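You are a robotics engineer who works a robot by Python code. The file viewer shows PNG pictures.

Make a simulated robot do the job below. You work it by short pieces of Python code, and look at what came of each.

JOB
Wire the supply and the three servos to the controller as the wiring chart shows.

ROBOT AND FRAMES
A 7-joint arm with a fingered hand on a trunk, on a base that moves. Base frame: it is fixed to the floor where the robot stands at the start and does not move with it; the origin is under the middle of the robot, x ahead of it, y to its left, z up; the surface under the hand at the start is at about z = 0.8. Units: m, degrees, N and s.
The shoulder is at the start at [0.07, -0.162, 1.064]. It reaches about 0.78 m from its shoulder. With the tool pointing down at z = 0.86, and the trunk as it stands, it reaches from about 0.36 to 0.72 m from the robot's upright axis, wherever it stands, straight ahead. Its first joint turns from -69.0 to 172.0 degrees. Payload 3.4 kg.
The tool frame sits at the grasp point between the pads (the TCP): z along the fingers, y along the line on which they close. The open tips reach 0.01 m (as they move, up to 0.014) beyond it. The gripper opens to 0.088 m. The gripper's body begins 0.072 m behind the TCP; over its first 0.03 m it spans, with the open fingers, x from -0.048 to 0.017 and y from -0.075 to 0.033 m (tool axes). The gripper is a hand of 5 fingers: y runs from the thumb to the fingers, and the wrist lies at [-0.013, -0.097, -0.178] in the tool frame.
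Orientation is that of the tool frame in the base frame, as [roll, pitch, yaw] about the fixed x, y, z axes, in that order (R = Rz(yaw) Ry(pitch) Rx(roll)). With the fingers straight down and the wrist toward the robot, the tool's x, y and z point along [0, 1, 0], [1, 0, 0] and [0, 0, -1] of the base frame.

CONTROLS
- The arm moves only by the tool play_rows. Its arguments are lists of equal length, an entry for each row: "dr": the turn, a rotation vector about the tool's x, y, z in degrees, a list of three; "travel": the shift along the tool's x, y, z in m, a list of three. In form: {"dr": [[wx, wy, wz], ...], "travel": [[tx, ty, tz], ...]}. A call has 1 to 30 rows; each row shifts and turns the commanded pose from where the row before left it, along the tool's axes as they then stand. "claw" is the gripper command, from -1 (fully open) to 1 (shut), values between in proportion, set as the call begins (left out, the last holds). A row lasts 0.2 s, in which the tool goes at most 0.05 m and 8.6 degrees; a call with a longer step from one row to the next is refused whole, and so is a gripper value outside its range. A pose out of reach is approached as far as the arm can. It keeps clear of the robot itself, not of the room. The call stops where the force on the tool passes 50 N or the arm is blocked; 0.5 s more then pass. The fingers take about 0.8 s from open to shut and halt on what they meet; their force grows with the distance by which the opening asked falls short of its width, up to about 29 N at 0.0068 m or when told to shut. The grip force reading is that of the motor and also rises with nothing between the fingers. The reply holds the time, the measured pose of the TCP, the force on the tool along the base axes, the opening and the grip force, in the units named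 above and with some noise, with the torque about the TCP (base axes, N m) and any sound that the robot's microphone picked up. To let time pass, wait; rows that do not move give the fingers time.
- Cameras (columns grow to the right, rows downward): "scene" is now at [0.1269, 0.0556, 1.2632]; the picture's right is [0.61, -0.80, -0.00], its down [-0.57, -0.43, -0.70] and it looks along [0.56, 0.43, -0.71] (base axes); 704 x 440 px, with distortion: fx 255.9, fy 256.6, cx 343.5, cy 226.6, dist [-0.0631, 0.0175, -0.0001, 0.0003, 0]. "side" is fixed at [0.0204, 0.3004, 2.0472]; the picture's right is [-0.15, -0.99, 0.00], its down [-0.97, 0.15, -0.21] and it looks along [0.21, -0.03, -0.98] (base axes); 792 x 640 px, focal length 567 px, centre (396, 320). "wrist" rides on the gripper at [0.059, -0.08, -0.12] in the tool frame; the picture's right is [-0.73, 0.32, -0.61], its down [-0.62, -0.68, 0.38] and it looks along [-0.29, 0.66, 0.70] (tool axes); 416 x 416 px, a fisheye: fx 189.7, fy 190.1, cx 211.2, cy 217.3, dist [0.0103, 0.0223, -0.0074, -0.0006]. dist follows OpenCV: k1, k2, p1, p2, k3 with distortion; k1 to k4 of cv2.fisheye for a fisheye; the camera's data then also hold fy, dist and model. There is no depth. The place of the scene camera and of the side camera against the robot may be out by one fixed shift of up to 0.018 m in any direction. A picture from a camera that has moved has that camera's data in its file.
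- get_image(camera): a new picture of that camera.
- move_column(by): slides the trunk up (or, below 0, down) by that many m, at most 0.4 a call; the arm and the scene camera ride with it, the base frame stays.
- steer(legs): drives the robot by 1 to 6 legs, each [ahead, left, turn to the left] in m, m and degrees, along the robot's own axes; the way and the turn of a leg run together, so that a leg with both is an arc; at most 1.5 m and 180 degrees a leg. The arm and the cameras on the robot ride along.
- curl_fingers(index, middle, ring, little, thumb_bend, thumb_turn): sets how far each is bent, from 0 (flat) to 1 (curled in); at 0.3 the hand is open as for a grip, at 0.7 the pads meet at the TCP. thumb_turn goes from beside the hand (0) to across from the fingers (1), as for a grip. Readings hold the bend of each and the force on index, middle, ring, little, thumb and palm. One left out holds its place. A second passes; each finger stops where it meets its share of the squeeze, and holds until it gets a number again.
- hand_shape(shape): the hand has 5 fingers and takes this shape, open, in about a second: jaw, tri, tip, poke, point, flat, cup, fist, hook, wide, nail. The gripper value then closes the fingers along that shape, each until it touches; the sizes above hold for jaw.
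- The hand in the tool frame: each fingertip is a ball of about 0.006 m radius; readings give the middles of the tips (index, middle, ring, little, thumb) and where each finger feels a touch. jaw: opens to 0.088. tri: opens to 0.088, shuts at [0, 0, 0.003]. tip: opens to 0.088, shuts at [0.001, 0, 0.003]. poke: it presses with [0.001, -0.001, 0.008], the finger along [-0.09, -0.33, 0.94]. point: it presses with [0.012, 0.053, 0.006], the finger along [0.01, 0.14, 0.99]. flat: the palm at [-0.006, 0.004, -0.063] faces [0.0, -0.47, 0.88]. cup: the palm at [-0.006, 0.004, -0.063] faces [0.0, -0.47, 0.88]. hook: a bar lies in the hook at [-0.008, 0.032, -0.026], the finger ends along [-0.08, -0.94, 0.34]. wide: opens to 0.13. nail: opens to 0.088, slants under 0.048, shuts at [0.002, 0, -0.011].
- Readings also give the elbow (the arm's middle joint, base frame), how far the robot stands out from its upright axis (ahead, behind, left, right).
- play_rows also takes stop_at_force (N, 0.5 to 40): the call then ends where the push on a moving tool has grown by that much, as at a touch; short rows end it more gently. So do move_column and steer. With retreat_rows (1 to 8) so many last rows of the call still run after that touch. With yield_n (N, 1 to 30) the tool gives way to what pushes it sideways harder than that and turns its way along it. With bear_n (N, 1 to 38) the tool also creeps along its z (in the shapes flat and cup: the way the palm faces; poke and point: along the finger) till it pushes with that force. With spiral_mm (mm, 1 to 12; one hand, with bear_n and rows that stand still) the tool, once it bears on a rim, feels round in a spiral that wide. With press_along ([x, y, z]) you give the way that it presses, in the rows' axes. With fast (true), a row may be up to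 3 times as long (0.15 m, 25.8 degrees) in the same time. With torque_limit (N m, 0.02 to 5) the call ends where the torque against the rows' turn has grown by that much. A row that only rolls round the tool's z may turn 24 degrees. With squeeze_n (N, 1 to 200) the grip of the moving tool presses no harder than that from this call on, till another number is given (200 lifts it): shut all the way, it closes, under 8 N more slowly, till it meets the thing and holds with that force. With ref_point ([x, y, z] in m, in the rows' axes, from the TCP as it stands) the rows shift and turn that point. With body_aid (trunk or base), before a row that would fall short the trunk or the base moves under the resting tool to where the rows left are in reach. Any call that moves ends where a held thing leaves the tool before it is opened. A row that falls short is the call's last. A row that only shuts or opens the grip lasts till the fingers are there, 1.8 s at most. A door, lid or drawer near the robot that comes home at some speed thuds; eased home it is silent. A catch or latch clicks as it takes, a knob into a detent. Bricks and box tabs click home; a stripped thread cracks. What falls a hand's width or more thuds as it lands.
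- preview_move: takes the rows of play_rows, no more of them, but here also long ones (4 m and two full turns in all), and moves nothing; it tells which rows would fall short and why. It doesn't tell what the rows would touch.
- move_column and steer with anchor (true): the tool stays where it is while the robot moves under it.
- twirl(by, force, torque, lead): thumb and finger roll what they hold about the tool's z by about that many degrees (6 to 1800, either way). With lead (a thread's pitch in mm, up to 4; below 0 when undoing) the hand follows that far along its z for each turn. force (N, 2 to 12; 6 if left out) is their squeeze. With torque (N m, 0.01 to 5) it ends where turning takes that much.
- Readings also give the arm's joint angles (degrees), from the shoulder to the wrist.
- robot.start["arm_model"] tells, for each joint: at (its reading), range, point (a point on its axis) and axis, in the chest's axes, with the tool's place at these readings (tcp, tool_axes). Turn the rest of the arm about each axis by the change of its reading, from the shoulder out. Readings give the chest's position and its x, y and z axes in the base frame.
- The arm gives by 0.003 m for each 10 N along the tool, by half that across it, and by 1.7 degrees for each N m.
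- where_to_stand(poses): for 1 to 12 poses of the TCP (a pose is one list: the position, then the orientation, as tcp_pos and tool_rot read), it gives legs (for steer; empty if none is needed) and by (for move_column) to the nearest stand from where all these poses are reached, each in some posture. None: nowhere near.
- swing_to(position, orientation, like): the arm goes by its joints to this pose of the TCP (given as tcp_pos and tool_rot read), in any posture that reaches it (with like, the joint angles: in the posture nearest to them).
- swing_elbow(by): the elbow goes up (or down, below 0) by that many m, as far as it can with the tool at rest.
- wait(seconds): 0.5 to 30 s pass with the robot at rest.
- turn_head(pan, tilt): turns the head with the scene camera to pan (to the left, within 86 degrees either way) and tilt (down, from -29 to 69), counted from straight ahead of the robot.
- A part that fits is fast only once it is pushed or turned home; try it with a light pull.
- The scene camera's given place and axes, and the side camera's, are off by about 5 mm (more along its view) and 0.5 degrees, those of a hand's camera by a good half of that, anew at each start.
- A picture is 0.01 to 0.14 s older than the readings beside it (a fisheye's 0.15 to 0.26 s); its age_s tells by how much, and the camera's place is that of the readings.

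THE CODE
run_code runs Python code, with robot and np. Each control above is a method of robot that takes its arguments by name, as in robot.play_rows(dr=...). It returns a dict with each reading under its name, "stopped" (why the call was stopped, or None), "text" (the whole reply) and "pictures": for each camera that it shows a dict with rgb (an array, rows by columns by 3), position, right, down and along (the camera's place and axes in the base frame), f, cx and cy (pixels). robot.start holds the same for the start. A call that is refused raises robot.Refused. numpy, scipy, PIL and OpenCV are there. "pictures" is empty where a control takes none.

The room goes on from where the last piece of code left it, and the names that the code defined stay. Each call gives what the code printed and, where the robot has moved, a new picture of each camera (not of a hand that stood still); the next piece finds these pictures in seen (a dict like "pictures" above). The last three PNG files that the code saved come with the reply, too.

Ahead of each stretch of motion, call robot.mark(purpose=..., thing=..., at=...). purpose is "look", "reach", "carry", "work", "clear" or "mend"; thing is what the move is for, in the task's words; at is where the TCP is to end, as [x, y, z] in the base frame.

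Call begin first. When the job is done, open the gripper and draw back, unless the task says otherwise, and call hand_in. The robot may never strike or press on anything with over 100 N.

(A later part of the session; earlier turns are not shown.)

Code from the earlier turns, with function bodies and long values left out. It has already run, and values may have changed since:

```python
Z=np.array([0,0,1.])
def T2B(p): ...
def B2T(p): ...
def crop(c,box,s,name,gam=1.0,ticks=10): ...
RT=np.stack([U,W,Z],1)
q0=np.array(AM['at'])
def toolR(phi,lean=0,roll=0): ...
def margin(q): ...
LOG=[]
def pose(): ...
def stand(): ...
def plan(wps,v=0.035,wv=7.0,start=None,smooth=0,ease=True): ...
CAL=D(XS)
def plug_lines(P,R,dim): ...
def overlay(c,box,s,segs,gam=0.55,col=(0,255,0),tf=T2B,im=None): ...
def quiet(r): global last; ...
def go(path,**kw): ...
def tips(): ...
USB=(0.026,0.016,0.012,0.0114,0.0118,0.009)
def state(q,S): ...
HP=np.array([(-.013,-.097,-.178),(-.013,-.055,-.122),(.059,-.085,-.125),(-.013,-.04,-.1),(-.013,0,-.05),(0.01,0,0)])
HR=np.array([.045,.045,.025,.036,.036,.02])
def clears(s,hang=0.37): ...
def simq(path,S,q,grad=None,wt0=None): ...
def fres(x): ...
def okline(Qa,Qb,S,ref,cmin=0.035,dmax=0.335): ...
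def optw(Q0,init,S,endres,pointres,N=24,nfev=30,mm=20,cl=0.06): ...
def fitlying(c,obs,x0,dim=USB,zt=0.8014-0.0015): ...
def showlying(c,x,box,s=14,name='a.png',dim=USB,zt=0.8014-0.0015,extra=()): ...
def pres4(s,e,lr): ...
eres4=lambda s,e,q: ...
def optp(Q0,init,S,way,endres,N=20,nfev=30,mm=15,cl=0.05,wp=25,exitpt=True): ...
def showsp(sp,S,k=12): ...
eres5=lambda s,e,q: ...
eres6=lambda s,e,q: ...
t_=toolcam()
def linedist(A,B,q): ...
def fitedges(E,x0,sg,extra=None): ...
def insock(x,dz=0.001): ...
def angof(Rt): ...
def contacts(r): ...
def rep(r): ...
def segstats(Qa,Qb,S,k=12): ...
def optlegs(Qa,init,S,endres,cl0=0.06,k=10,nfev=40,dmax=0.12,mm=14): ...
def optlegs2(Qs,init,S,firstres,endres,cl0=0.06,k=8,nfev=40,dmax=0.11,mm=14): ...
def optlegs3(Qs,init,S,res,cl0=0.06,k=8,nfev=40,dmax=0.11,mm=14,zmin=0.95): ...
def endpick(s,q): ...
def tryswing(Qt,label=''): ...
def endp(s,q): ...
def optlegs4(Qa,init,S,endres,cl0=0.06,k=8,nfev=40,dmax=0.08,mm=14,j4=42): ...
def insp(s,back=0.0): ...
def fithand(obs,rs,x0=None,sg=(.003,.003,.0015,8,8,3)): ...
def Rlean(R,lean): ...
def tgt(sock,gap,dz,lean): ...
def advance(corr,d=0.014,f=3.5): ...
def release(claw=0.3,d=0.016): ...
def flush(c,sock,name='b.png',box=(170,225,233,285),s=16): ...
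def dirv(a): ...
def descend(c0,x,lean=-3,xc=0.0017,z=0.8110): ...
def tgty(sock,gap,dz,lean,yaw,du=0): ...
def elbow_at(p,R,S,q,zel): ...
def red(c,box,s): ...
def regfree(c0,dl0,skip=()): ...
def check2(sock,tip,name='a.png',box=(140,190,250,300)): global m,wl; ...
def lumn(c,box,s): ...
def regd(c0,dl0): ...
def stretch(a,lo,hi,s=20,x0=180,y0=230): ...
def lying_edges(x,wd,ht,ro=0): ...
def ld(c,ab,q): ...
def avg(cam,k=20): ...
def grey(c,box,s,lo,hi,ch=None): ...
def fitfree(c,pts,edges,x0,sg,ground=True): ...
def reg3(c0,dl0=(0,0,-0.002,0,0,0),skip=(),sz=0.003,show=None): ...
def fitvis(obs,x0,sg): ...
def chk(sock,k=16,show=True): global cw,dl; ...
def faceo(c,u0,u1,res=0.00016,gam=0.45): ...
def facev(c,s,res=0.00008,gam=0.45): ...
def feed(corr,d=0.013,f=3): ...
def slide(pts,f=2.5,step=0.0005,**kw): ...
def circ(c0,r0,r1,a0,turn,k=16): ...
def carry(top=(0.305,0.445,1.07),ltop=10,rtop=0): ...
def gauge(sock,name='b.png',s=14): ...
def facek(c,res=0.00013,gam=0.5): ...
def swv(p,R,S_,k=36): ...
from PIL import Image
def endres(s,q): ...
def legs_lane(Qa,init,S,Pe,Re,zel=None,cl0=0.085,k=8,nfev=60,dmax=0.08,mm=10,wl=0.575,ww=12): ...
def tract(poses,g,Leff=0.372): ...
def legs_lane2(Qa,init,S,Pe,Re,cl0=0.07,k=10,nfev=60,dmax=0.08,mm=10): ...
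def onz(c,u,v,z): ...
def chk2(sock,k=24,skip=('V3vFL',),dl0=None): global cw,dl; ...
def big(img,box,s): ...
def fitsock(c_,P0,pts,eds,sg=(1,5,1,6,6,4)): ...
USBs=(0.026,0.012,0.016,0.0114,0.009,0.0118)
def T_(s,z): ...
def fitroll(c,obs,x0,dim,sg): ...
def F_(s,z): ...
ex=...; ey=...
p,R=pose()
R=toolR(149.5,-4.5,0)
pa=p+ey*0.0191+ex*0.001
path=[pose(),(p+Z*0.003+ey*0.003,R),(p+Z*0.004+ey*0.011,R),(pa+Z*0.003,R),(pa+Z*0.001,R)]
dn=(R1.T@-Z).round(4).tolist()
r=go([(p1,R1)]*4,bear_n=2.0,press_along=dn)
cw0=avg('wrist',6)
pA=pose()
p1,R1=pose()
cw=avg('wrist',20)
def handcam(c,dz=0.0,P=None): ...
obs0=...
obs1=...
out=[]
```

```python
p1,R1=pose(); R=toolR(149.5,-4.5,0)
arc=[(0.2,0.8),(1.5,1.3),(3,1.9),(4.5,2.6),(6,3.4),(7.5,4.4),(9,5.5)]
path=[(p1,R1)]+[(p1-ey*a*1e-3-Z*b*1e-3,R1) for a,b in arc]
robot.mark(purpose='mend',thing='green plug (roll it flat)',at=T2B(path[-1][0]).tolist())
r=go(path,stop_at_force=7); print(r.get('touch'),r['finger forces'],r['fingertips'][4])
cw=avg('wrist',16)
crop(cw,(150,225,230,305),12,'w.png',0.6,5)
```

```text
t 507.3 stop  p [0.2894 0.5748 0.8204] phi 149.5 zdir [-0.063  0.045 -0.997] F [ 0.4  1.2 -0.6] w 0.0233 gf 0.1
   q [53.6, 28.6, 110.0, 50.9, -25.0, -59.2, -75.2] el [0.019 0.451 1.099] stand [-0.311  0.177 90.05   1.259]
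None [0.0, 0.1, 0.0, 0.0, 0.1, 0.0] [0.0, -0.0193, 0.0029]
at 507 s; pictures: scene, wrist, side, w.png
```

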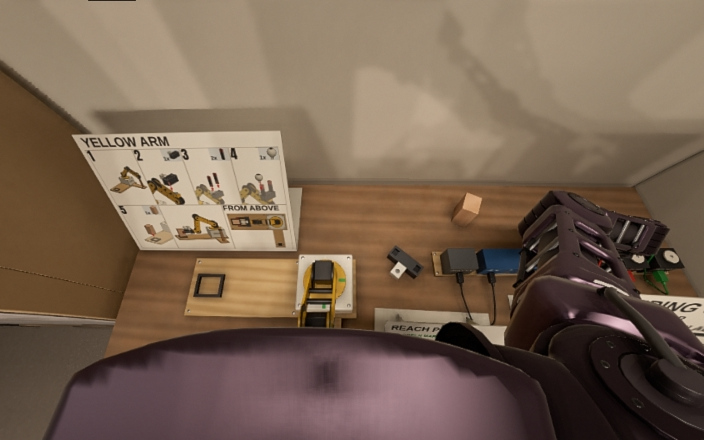

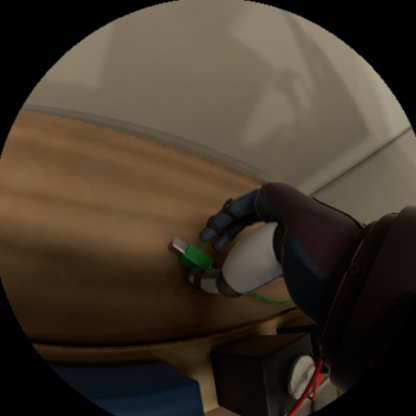

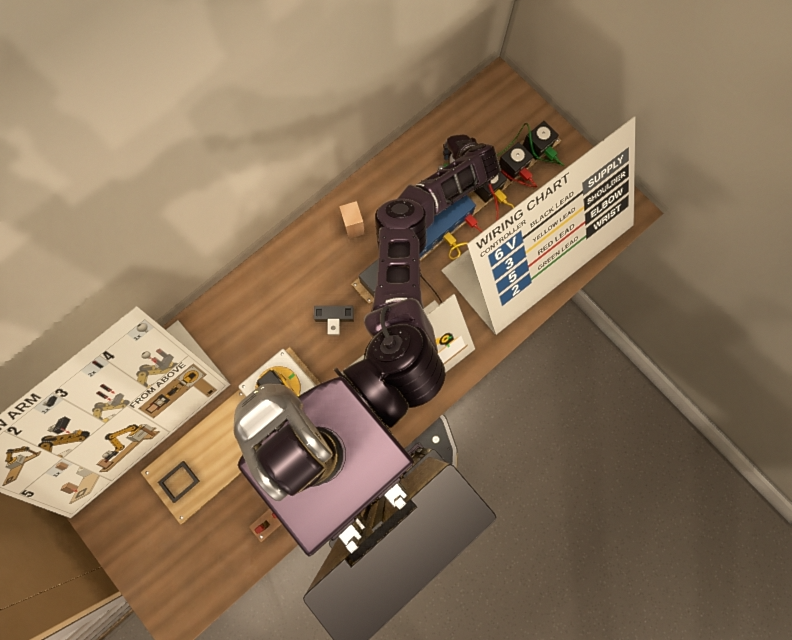

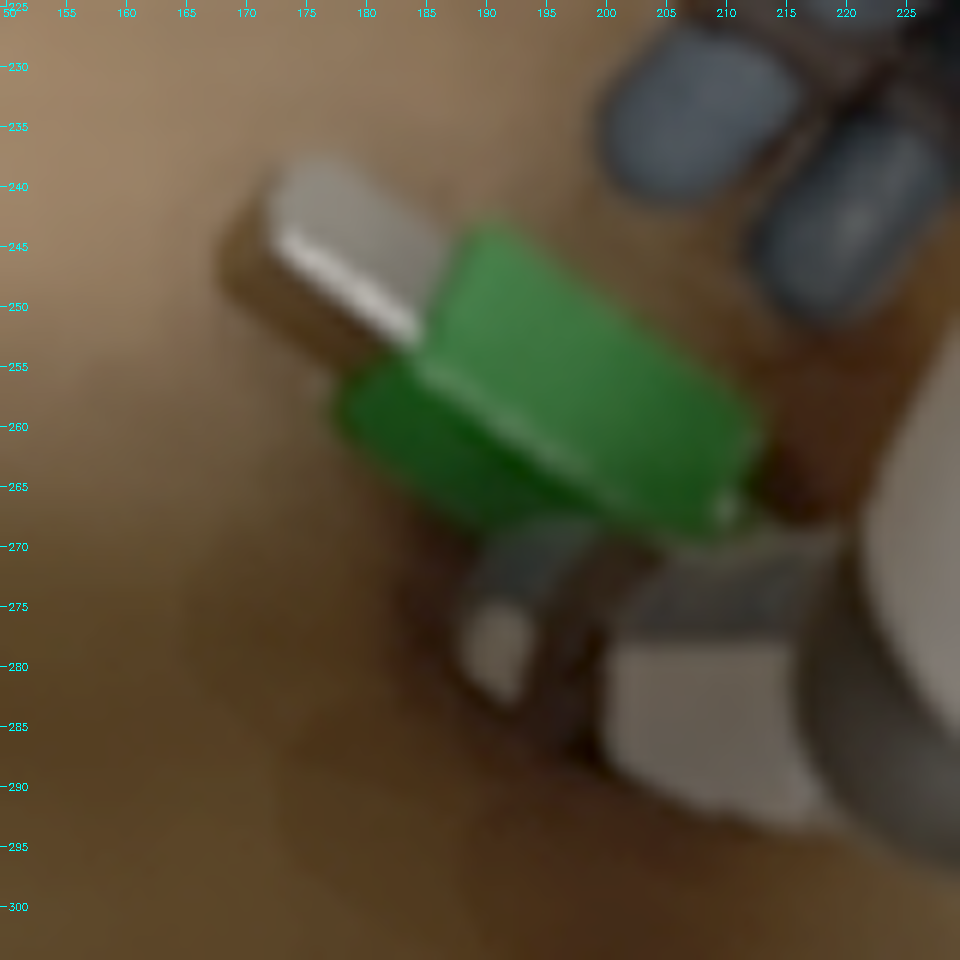

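```python
csd=avg('side',16)
crop(csd,(400,100,590,290),7,'sd.png',0.8)
cs=avg('scene',12)
crop(cs,(420,200,704,345),6,'s.png',0.8)
crop(cw,(40,200,400,416),5,'w.png',0.6,20)
```

```text
at 507 s; pictures: sd.png, s.png, w.png
```

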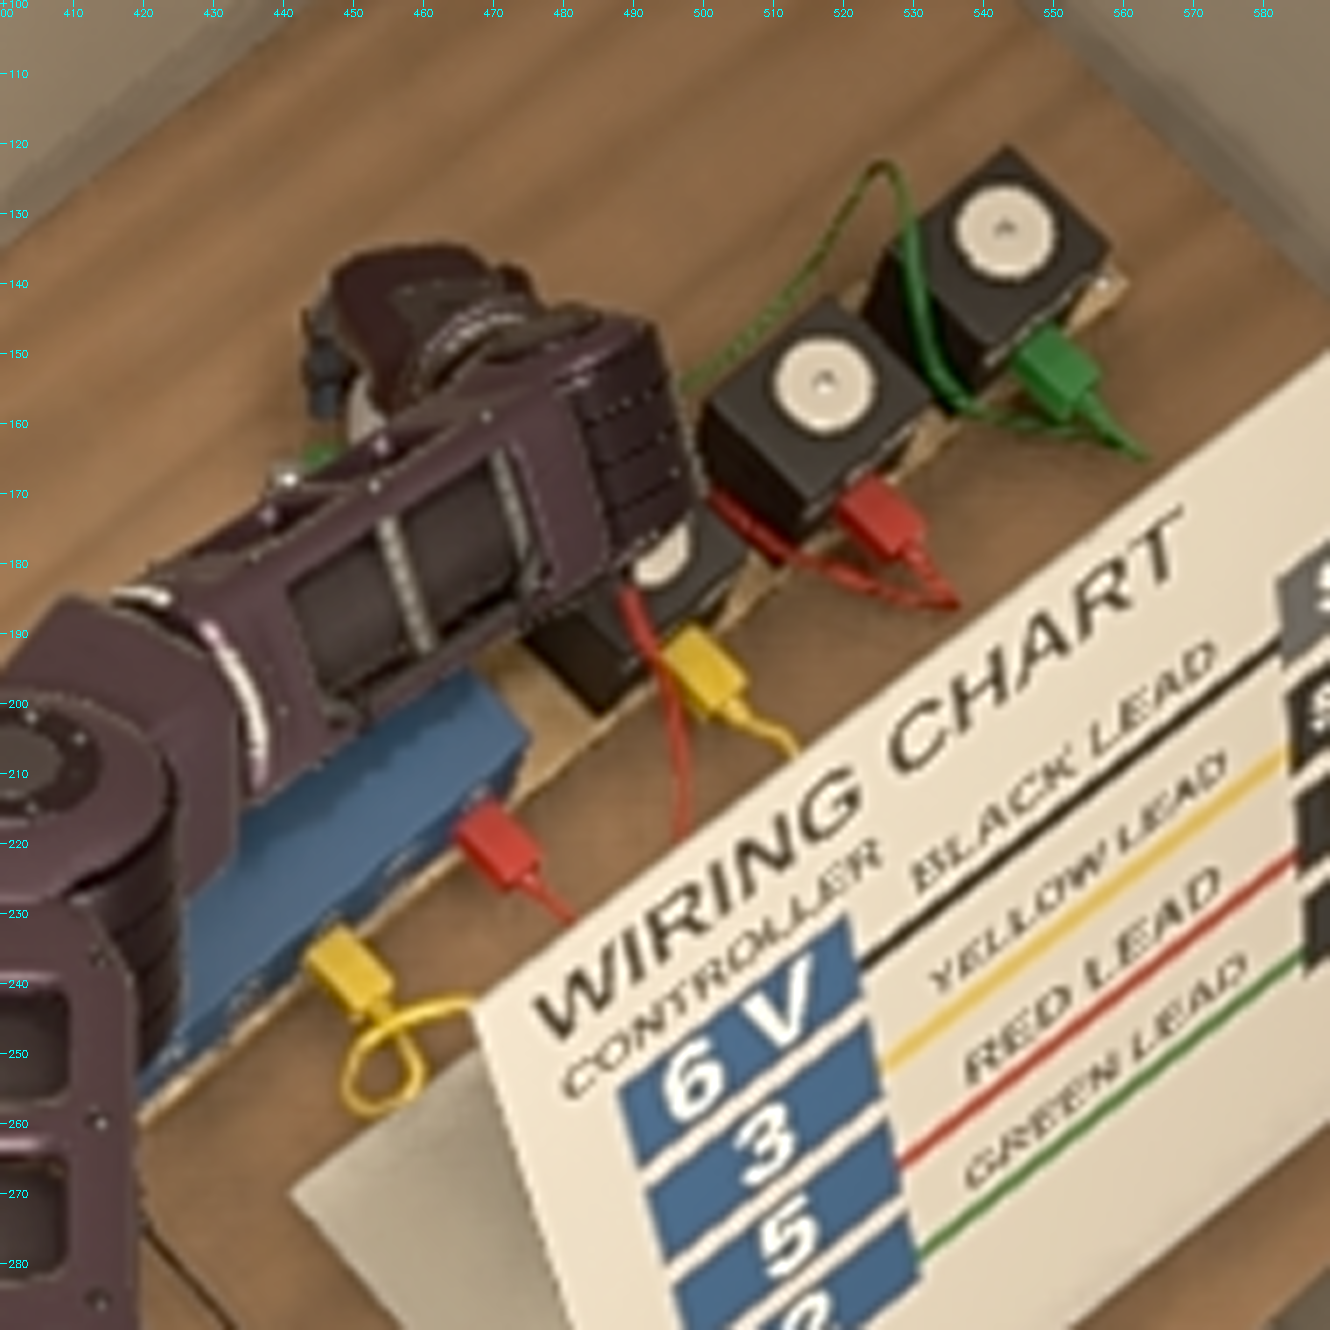

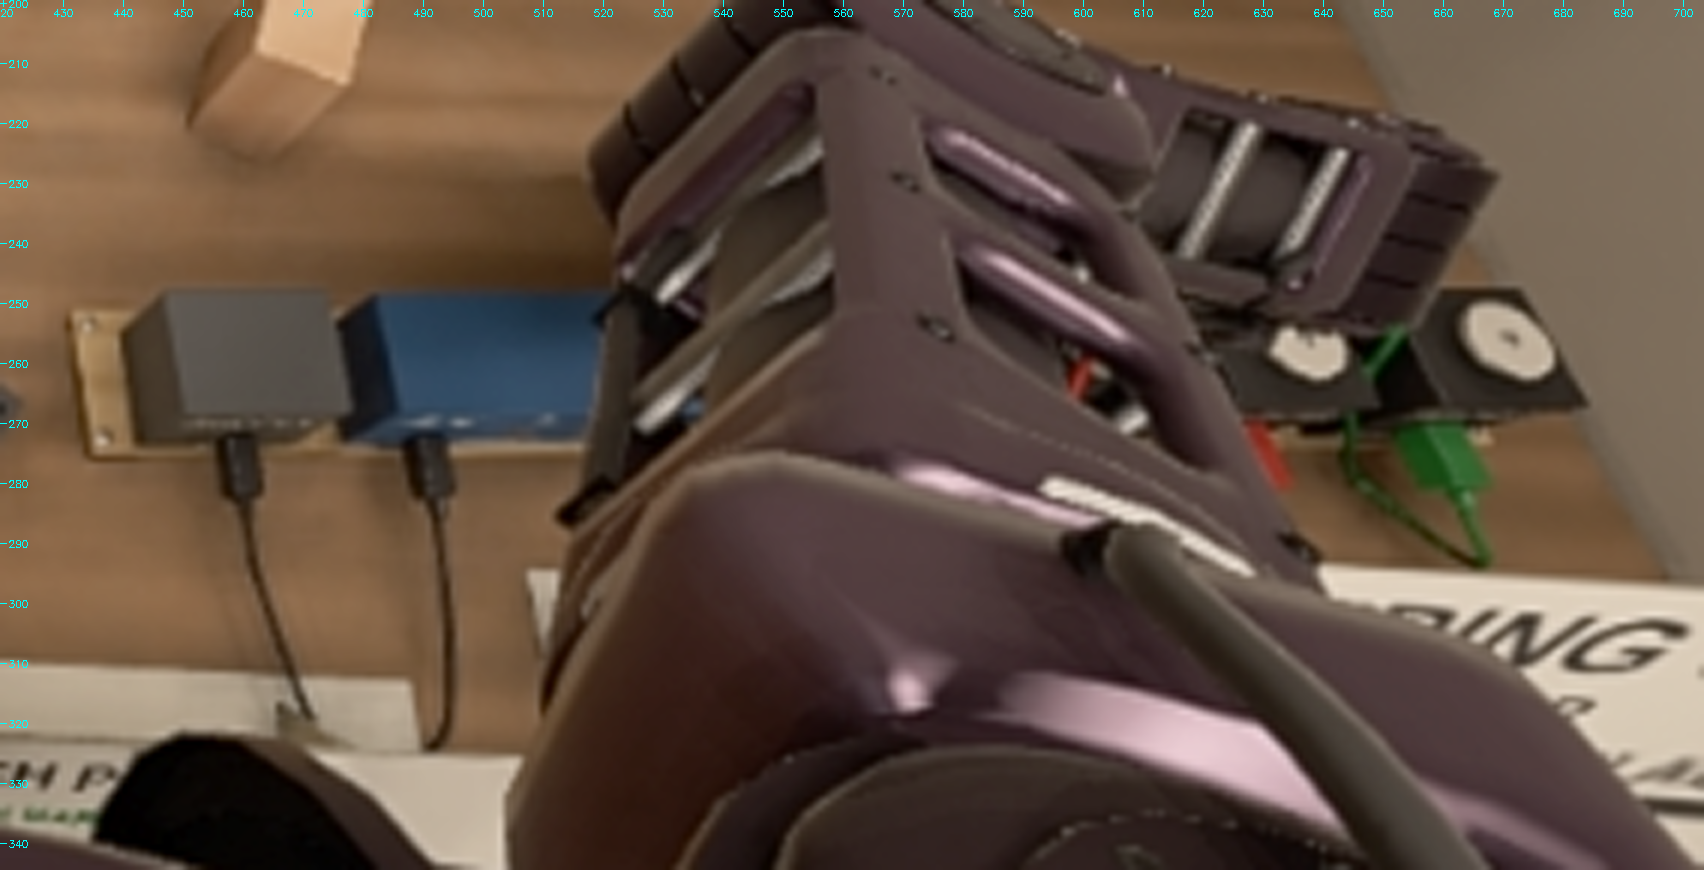

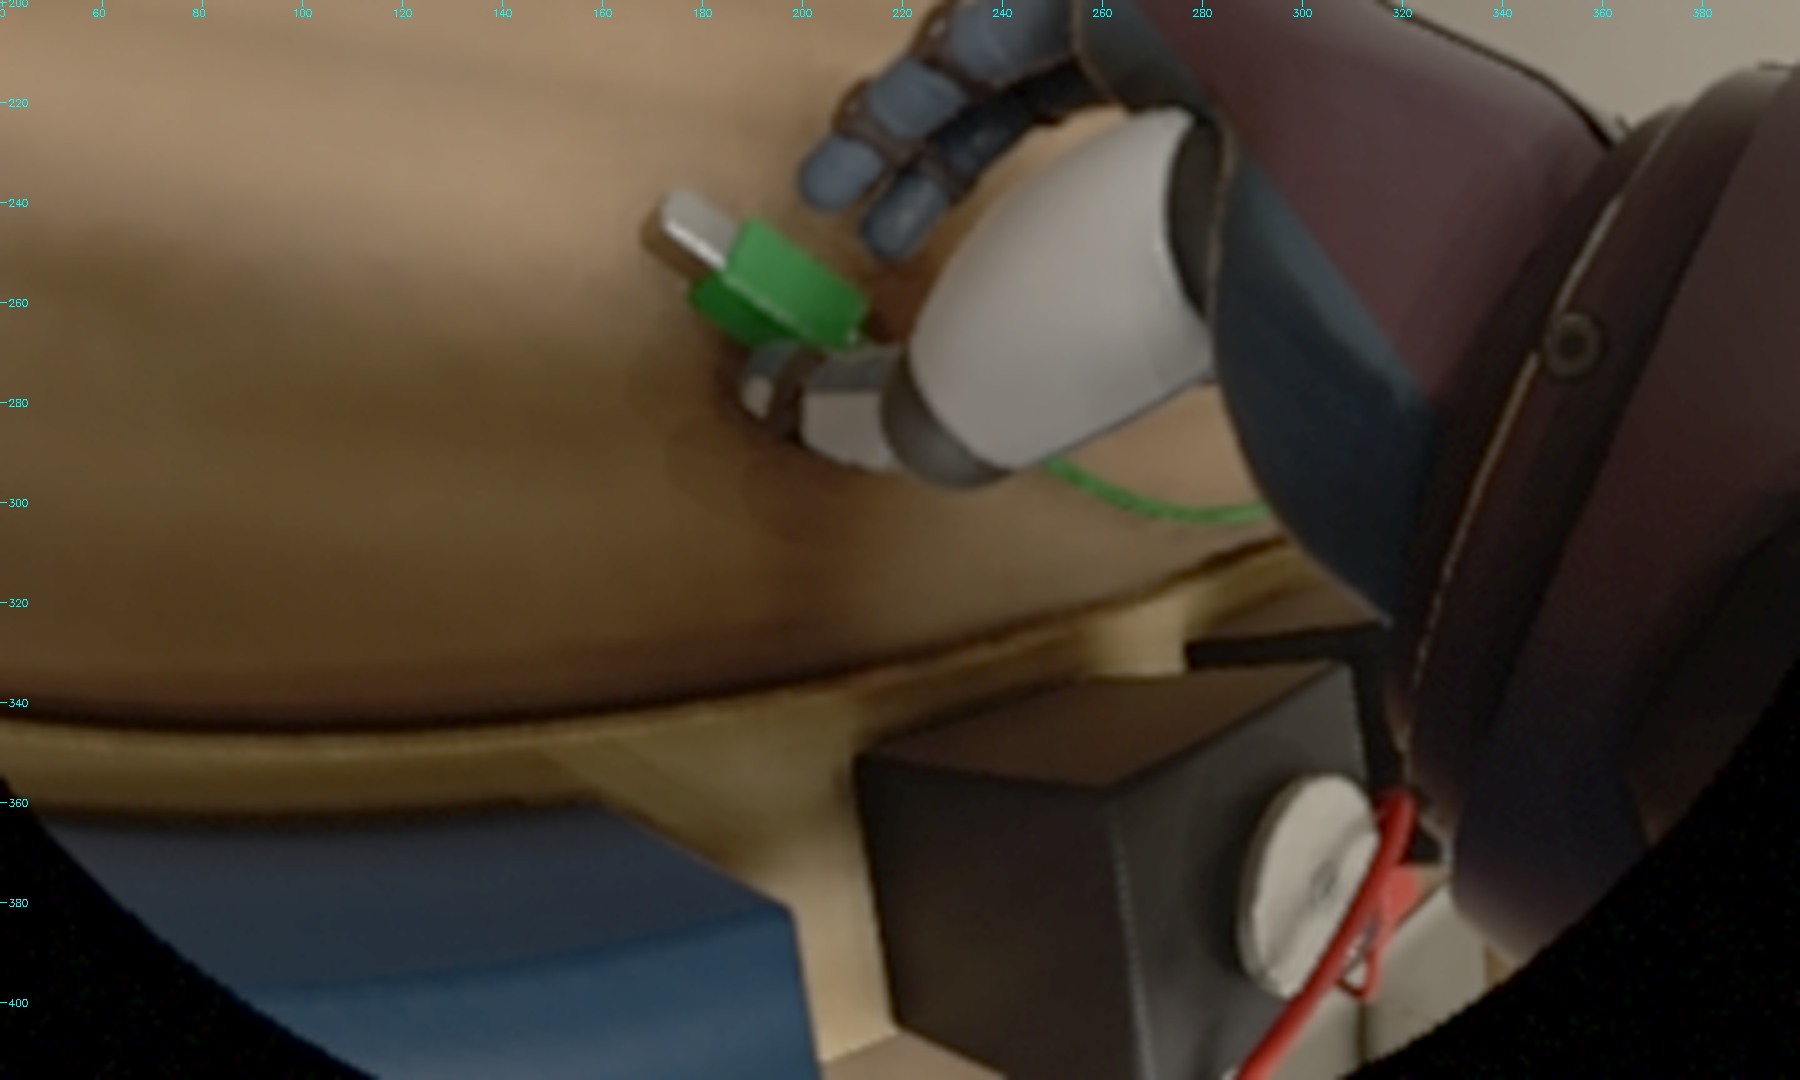

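```python
obs2=[(('t',1,-1,1),(176.5,236.0)),(('t',1,1,1),(171.5,244.3)),(('t',1,1,-1),(166.3,247.8)),(('b',1,-1,1),(189.8,241.5)),(('b',1,1,1),(183.5,254.8)),(('b',1,1,-1),(176.2,259.2)),(('b',-1,-1,1),(214.2,258.5))]
PP=pose(); ch=handcam(cw,0.002,PP); out=[]
for dim in (USB,USBs):
    P_,R_,x_=fitroll(ch,obs2,np.array([0.286,0.575,149.5,0,0]),dim,np.array([0.02,0.02,8,3,25]))
    print('in tool',(PP[1].T@(P_-PP[0]-[0,0,0.002])).round(4))
    out.append(overlay(ch,(160,225,225,285),11,plug_lines(P_,R_,dim)))
Image.fromarray(np.hstack(out)).save('o.png')
for l in LOG[-6:]: print(l['clock'],B2T(l['tcp_pos']).round(4),l['bend'],l['fingertips'][4])
```

```text
[0.2864 0.575  0.8086] [145.9  -0.9   7.2] cost 10.2
in tool [ 0.0017 -0.0014  0.014 ]
[0.2856 0.5752 0.8099] [149.6   0.4  -3.8] cost 5.1
in tool [ 0.0025 -0.0017  0.0127]
501.3 [0.2879 0.5726 0.8249] [0.58, 0.59, 0.95, 0.96, 0.59, 1.0] [-0.0001, -0.0182, 0.0023]
501.3 [0.2879 0.5726 0.8249] [0.58, 0.59, 0.95, 0.96, 0.59, 1.0] [-0.0001, -0.0182, 0.0023]
502.3 [0.2971 0.5905 0.8263] [0.58, 0.59, 0.95, 0.96, 0.59, 1.0] [-0.0007, -0.0189, 0.0033]
503.1 [0.2966 0.5902 0.8261] [0.58, 0.59, 0.95, 0.96, 0.58, 1.0] [-0.0002, -0.0175, 0.0023]
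504.8 [0.2909 0.5813 0.8265] [0.58, 0.59, 0.95, 0.96, 0.58, 1.0] [0.0, -0.0206, 0.0034]
507.3 [0.2894 0.5748 0.8204] [0.58, 0.59, 0.95, 0.96, 0.59, 1.0] [0.0, -0.0193, 0.0029]
at 507 s; pictures: o.png
```

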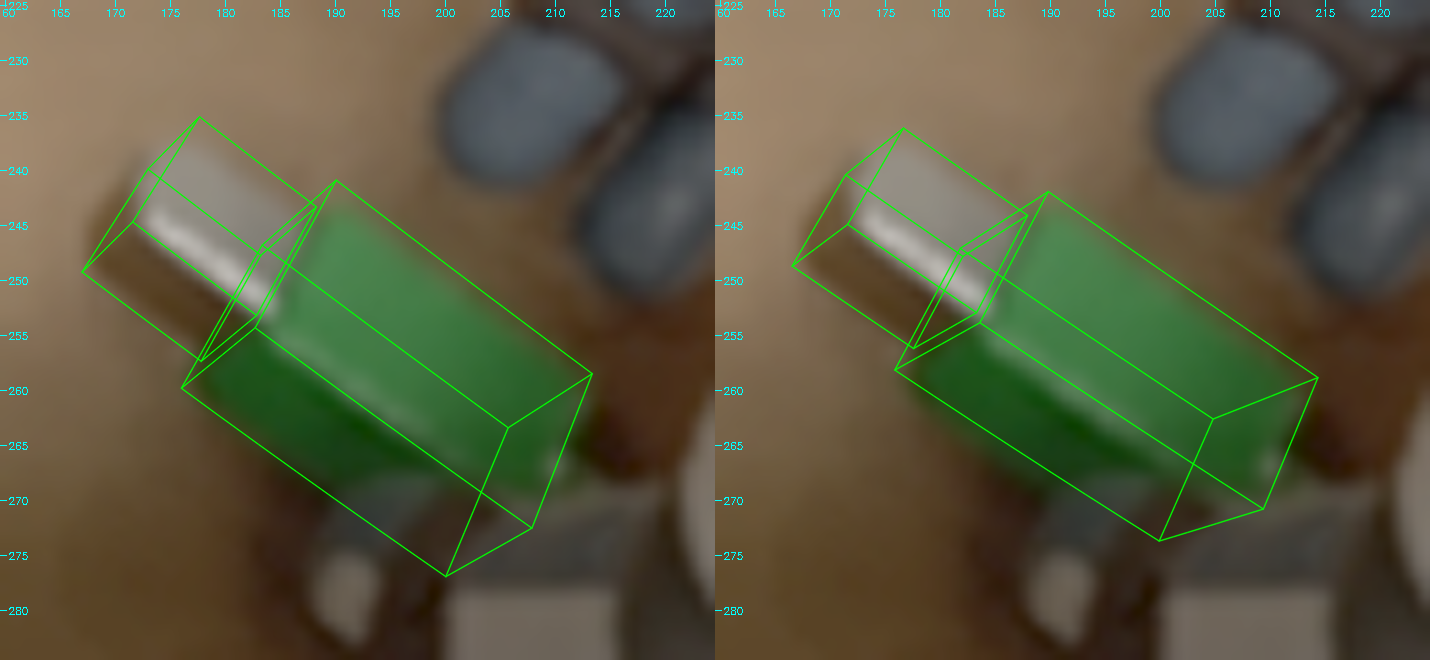

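```python
print({k:round(v,4) for k,v in CAL.items() if not k.startswith(('st','w_','sd','sc'))})
S=stand(); qn=np.array(last['joint angles'])
Pg=np.array([0.2886,0.5735,0.8125])
for phi in (90,110,130,150,165):
    for uB in (0.13,0.18):
        wps=[(Pg,toolR(149.5,-4.5,0)),(Pg+Z*0.06,toolR(149.5,-2,0)),(np.array([0.33,0.52,1.02]),toolR(125,4,0)),(np.array([0.30,0.45,1.02]),toolR(110,8,0)),(np.array([uB+0.03,0.46,0.93]),toolR(phi,0,0)),(np.array([uB,0.474,0.873]),toolR(phi,-4,0))]
        path=plan(wps,v=0.04,wv=7,smooth=5)
        o=simq(path,S,qn,lambda q:0.04*(q-q0)); qB=o[-1][0]; cl=np.array([clears(state(x[0],S))[:2] for x in o])
        res=['path m%.0f e%.3f c%.3f'%(min(margin(x[0]) for x in o),max(x[1] for x in o),cl[:,0].min())]
        for roll in (-30,25,40,55):
            p2=plan([(wps[-1][0],toolR(phi,-4,roll))],start=wps[-1],wv=5)
            o2=simq(p2,S,qB,lambda q:0.04*(q-q0)); cl=np.array([clears(state(x[0],S))[:2] for x in o2])
            res.append('%d: e%.3f m%.0f c%.3f'%(roll,max(x[1] for x in o2),min(margin(x[0]) for x in o2),cl[:,0].min()))
        print(phi,uB,' | '.join(res),o2[-1][0].round())
```

```text
{'th': np.float64(0.5157), 'w0': np.float64(0.4498), 'hb': np.float64(0.811), 's0': np.float64(-0.0598), 's1': np.float64(0.0052), 'ds': np.float64(0.0483), 'hs': np.float64(0.8639), 'c0': np.float64(0.0266), 'c1': np.float64(0.2477), 'dc': np.float64(0.0486), 'hc': np.float64(0.8611), 'v0': np.float64(0.3154), 'vp': np.float64(0.0822), 'vw': np.float64(0.0572), 'dv': np.float64(0.0489), 'hv': np.float64(0.862), 'zs': np.float64(0.8297), 'k6': np.float64(0.0474), 'k1': np.float64(0.0894), 'kp': np.float64(0.0334), 'hh': np.float64(0.871), 'bh': np.float64(0.0243), 'sh0': np.float64(0.0085), 'sh1': np.float64(-0.0054), 'sh2': np.float64(0.0024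), 'b1u': np.float64(0.4276), 'b1w': np.float64(0.6548), 'b2u': np.float64(0.4463), 'b2w': np.float64(0.6032), 'zt': np.float64(0.8014), 'fs': np.float64(0.0004)}
90 0.13 path m0 e0.000 c0.022 | -30: e0.000 m0 c-0.042 | 25: e0.000 m0 c0.019 | 40: e0.000 m0 c0.019 | 55: e0.000 m0 c0.019 [ 75.  24. 122.  82. -83. -81. -18.]
90 0.18 path m0 e0.000 c0.038 | -30: e0.000 m3 c-0.050 | 25: e0.000 m0 c0.033 | 40: e0.000 m0 c0.033 | 55: e0.000 m0 c0.033 [ 73.  33. 123.  66. -88. -81. -11.]
110 0.13 path m0 e0.000 c0.026 | -30: e0.000 m0 c-0.043 | 25: e0.000 m0 c0.022 | 40: e0.000 m0 c0.022 | 55: e0.000 m0 c0.022 [ 74.  23. 120.  75. -88. -81. -29.]
110 0.18 path m0 e0.000 c0.010 | -30: e0.000 m5 c-0.048 | 25: e0.000 m0 c0.014 | 40: e0.000 m0 c0.014 | 55: e0.000 m0 c0.014 [ 72.  33. 122.  58. -94. -81. -21.]
130 0.13 path m0 e0.000 c-0.007 | -30: e0.000 m1 c-0.020 | 25: e0.000 m0 c-0.001 | 40: e0.000 m0 c-0.001 | 55: e0.000 m0 c-0.001 [ 73.  20. 116.  72. -91. -81. -41.]
130 0.18 path m0 e0.000 c-0.014 | -30: e0.000 m2 c-0.023 | 25: e0.000 m0 c-0.007 | 40: e0.000 m0 c-0.007 | 55: e0.000 m0 c-0.007 [ 71.  31. 120.  54. -97. -81. -34.]
150 0.13 path m0 e0.000 c-0.030 | -30: e0.061 m0 c-0.036 | 25: e0.000 m0 c-0.020 | 40: e0.000 m0 c-0.020 | 55: e0.000 m0 c-0.020 [ 71.  15. 112.  71. -91. -81. -55.]
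150 0.18 path m0 e0.000 c-0.028 | -30: e0.049 m0 c-0.044 | 25: e0.000 m0 c-0.018 | 40: e0.000 m0 c-0.018 | 55: e0.000 m0 c-0.018 [ 70.  26. 114.  54. -96. -81. -49.]
165 0.13 path m0 e0.000 c-0.034 | -30: e0.050 m0 c-0.040 | 25: e0.000 m0 c-0.022 | 40: e0.000 m0 c-0.022 | 55: e0.000 m0 c-0.022 [ 68.  11. 107.  72. -89. -81. -67.]
165 0.18 path m0 e0.000 c-0.032 | -30: e0.036 m0 c-0.041 | 25: e0.000 m0 c-0.019 | 40: e0.000 m0 c-0.019 | 55: e0.000 m0 c-0.019 [ 68.  22. 109.  57. -93. -81. -62.]
at 507 s; pictures: none, as the robot has not moved
```

```python
p,R=pose(); R=toolR(149.5,-4.5,0)
way=[(-22.5,14.5),(-19.5,12.8),(-18,13.2),(-16,16.3),(-13.9,18.7),(-11,20.8),(-8.3,22.1),(-5.5,23),(-2.7,23.3),(0,23.1),(2.5,22.6),(5,21.8),(7.5,20.9)]
path=[pose()]+[(p-ey*(x+25.2)*1e-3+Z*(h-17.5)*1e-3+ex*0.004*min(1,(i+1)/2),R) for i,(x,h) in enumerate(way)]
print(path[-1][0]); 
o=simq(path,stand(),np.array(last['joint angles'])); print(min(margin(x[0]) for x in o),min(clears(state(x[0],stand()))[0] for x in o))
robot.mark(purpose='mend',thing='green plug (roll it flat)',at=T2B(path[-1][0]).tolist())
r=go(path,stop_at_force=5); print(r.get('touch'),r['finger forces'],r['fingertips'][:2])
cw=avg('wrist',16)
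crop(cw,(160,205,250,295),11,'w.png',0.6,5)
```

```text
[0.2695 0.5486 0.8238]
14.746102824282602 0.05017789815286769
t 510.2 stop  p [0.2683 0.549  0.8239] phi 149.5 zdir [-0.063  0.033 -0.997] F [-0.2  0.5  0.6] w 0.0233 gf 0.0
   q [54.0, 23.1, 110.2, 64.9, -22.1, -66.8, -80.1] el [-0.005  0.462  1.086] stand [-0.312  0.177 90.05   1.259]
None [0.0, 0.1, 0.1, 0.0, 0.1, 0.0] [[0.007, 0.0174, 0.0041], [-0.0079, 0.0183, 0.0018]]
at 510 s; pictures: scene, wrist, side, w.png
```

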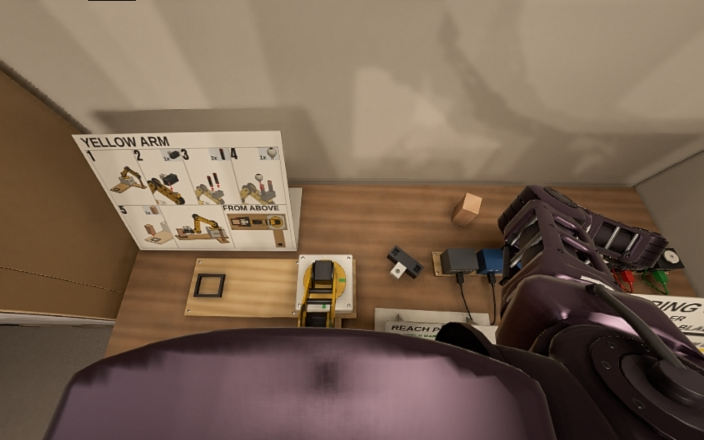

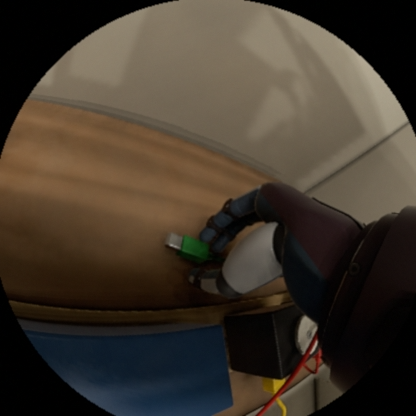

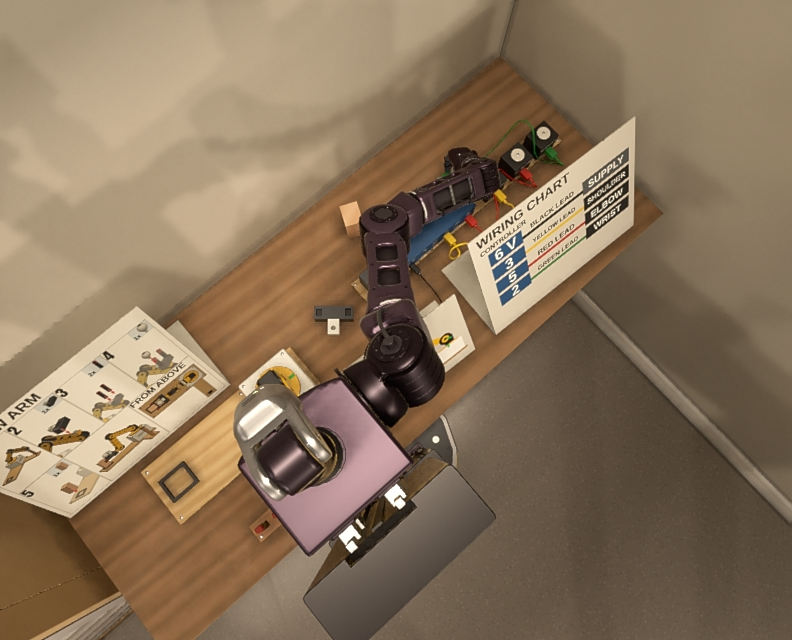

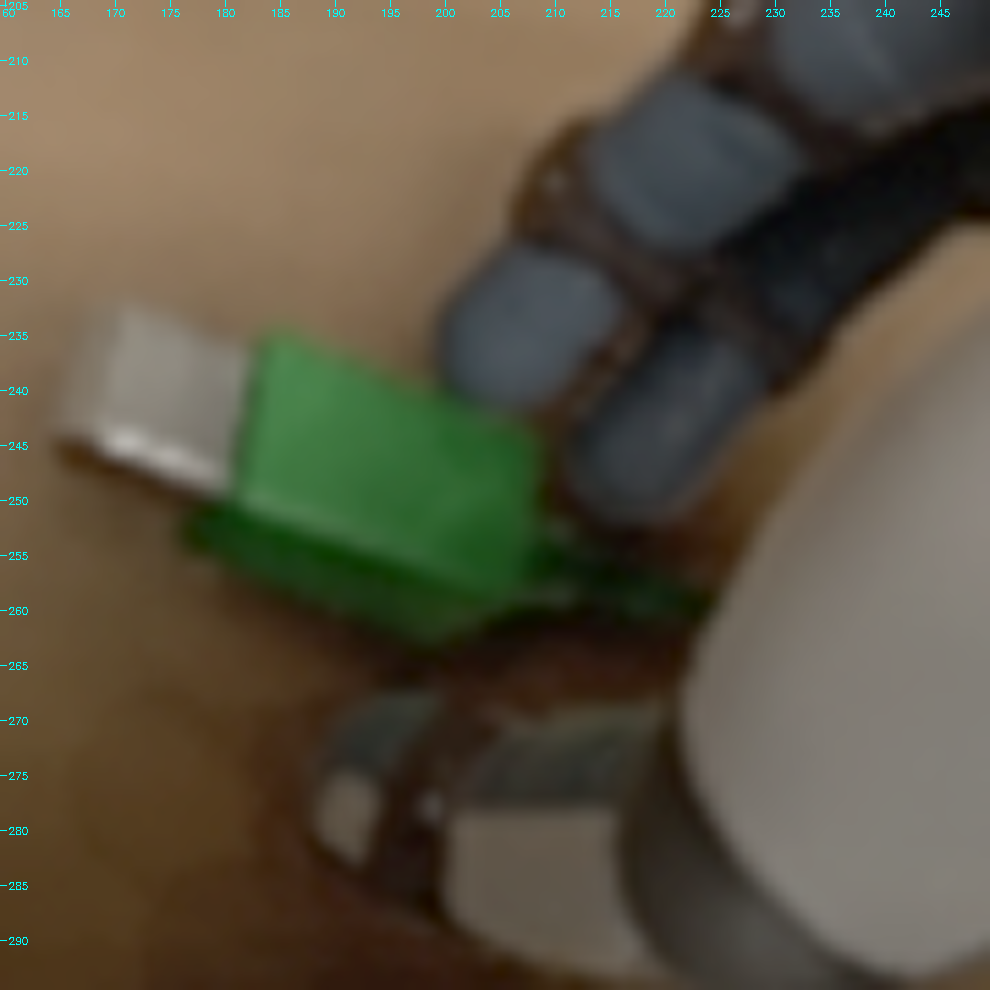

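```python
obs3=[(('t',1,-1,1),(169.5,230.5)),(('t',1,1,1),(167.5,244.8)),(('t',1,1,-1),(163.8,245.8)),(('b',1,-1,1),(183.0,233.0)),(('b',1,1,1),(180.5,250.0)),(('b',1,1,-1),(175.2,254.2)),(('b',-1,-1,1),(209.5,243.0)),(('b',-1,1,1),(206.5,259.0)),(('b',-1,1,-1),(199.5,263.8))]
PP=pose(); ch=handcam(cw,0.002,PP); out=[]
for dim in (USBs,USB):
    P_,R_,x_=fitroll(ch,obs3,np.array([0.27,0.555,165,0,0]),dim,np.array([0.02,0.02,20,3,25]))
    print('in tool',(PP[1].T@(P_-PP[0]-[0,0,0.002])).round(4))
    out.append(overlay(ch,(155,220,230,280),11,plug_lines(P_,R_,dim)))
Image.fromarray(np.hstack(out)).save('o.png')
csd=avg('side',10)
crop(csd,(400,100,590,290),6,'sd.png',0.8)
crop(cw,(60,200,400,416),5,'w.png',0.6,20)
print(np.array(HP).round(3),HR)
```

```text
[0.264  0.5585 0.8103] [164.4  -2.6  -2.8] cost 50.7
in tool [0.0073 0.006  0.0162]
[0.2656 0.5601 0.8077] [164.6  -1.1   0.2] cost 10.6
in tool [0.0066 0.0083 0.0187]
[[-0.013 -0.097 -0.178]
 [-0.013 -0.055 -0.122]
 [ 0.059 -0.085 -0.125]
 [-0.013 -0.04  -0.1  ]
 [-0.013  0.    -0.05 ]
 [ 0.01   0.     0.   ]] [0.045 0.045 0.025 0.036 0.036 0.02 ]
at 510 s; pictures: o.png, sd.png, w.png
```

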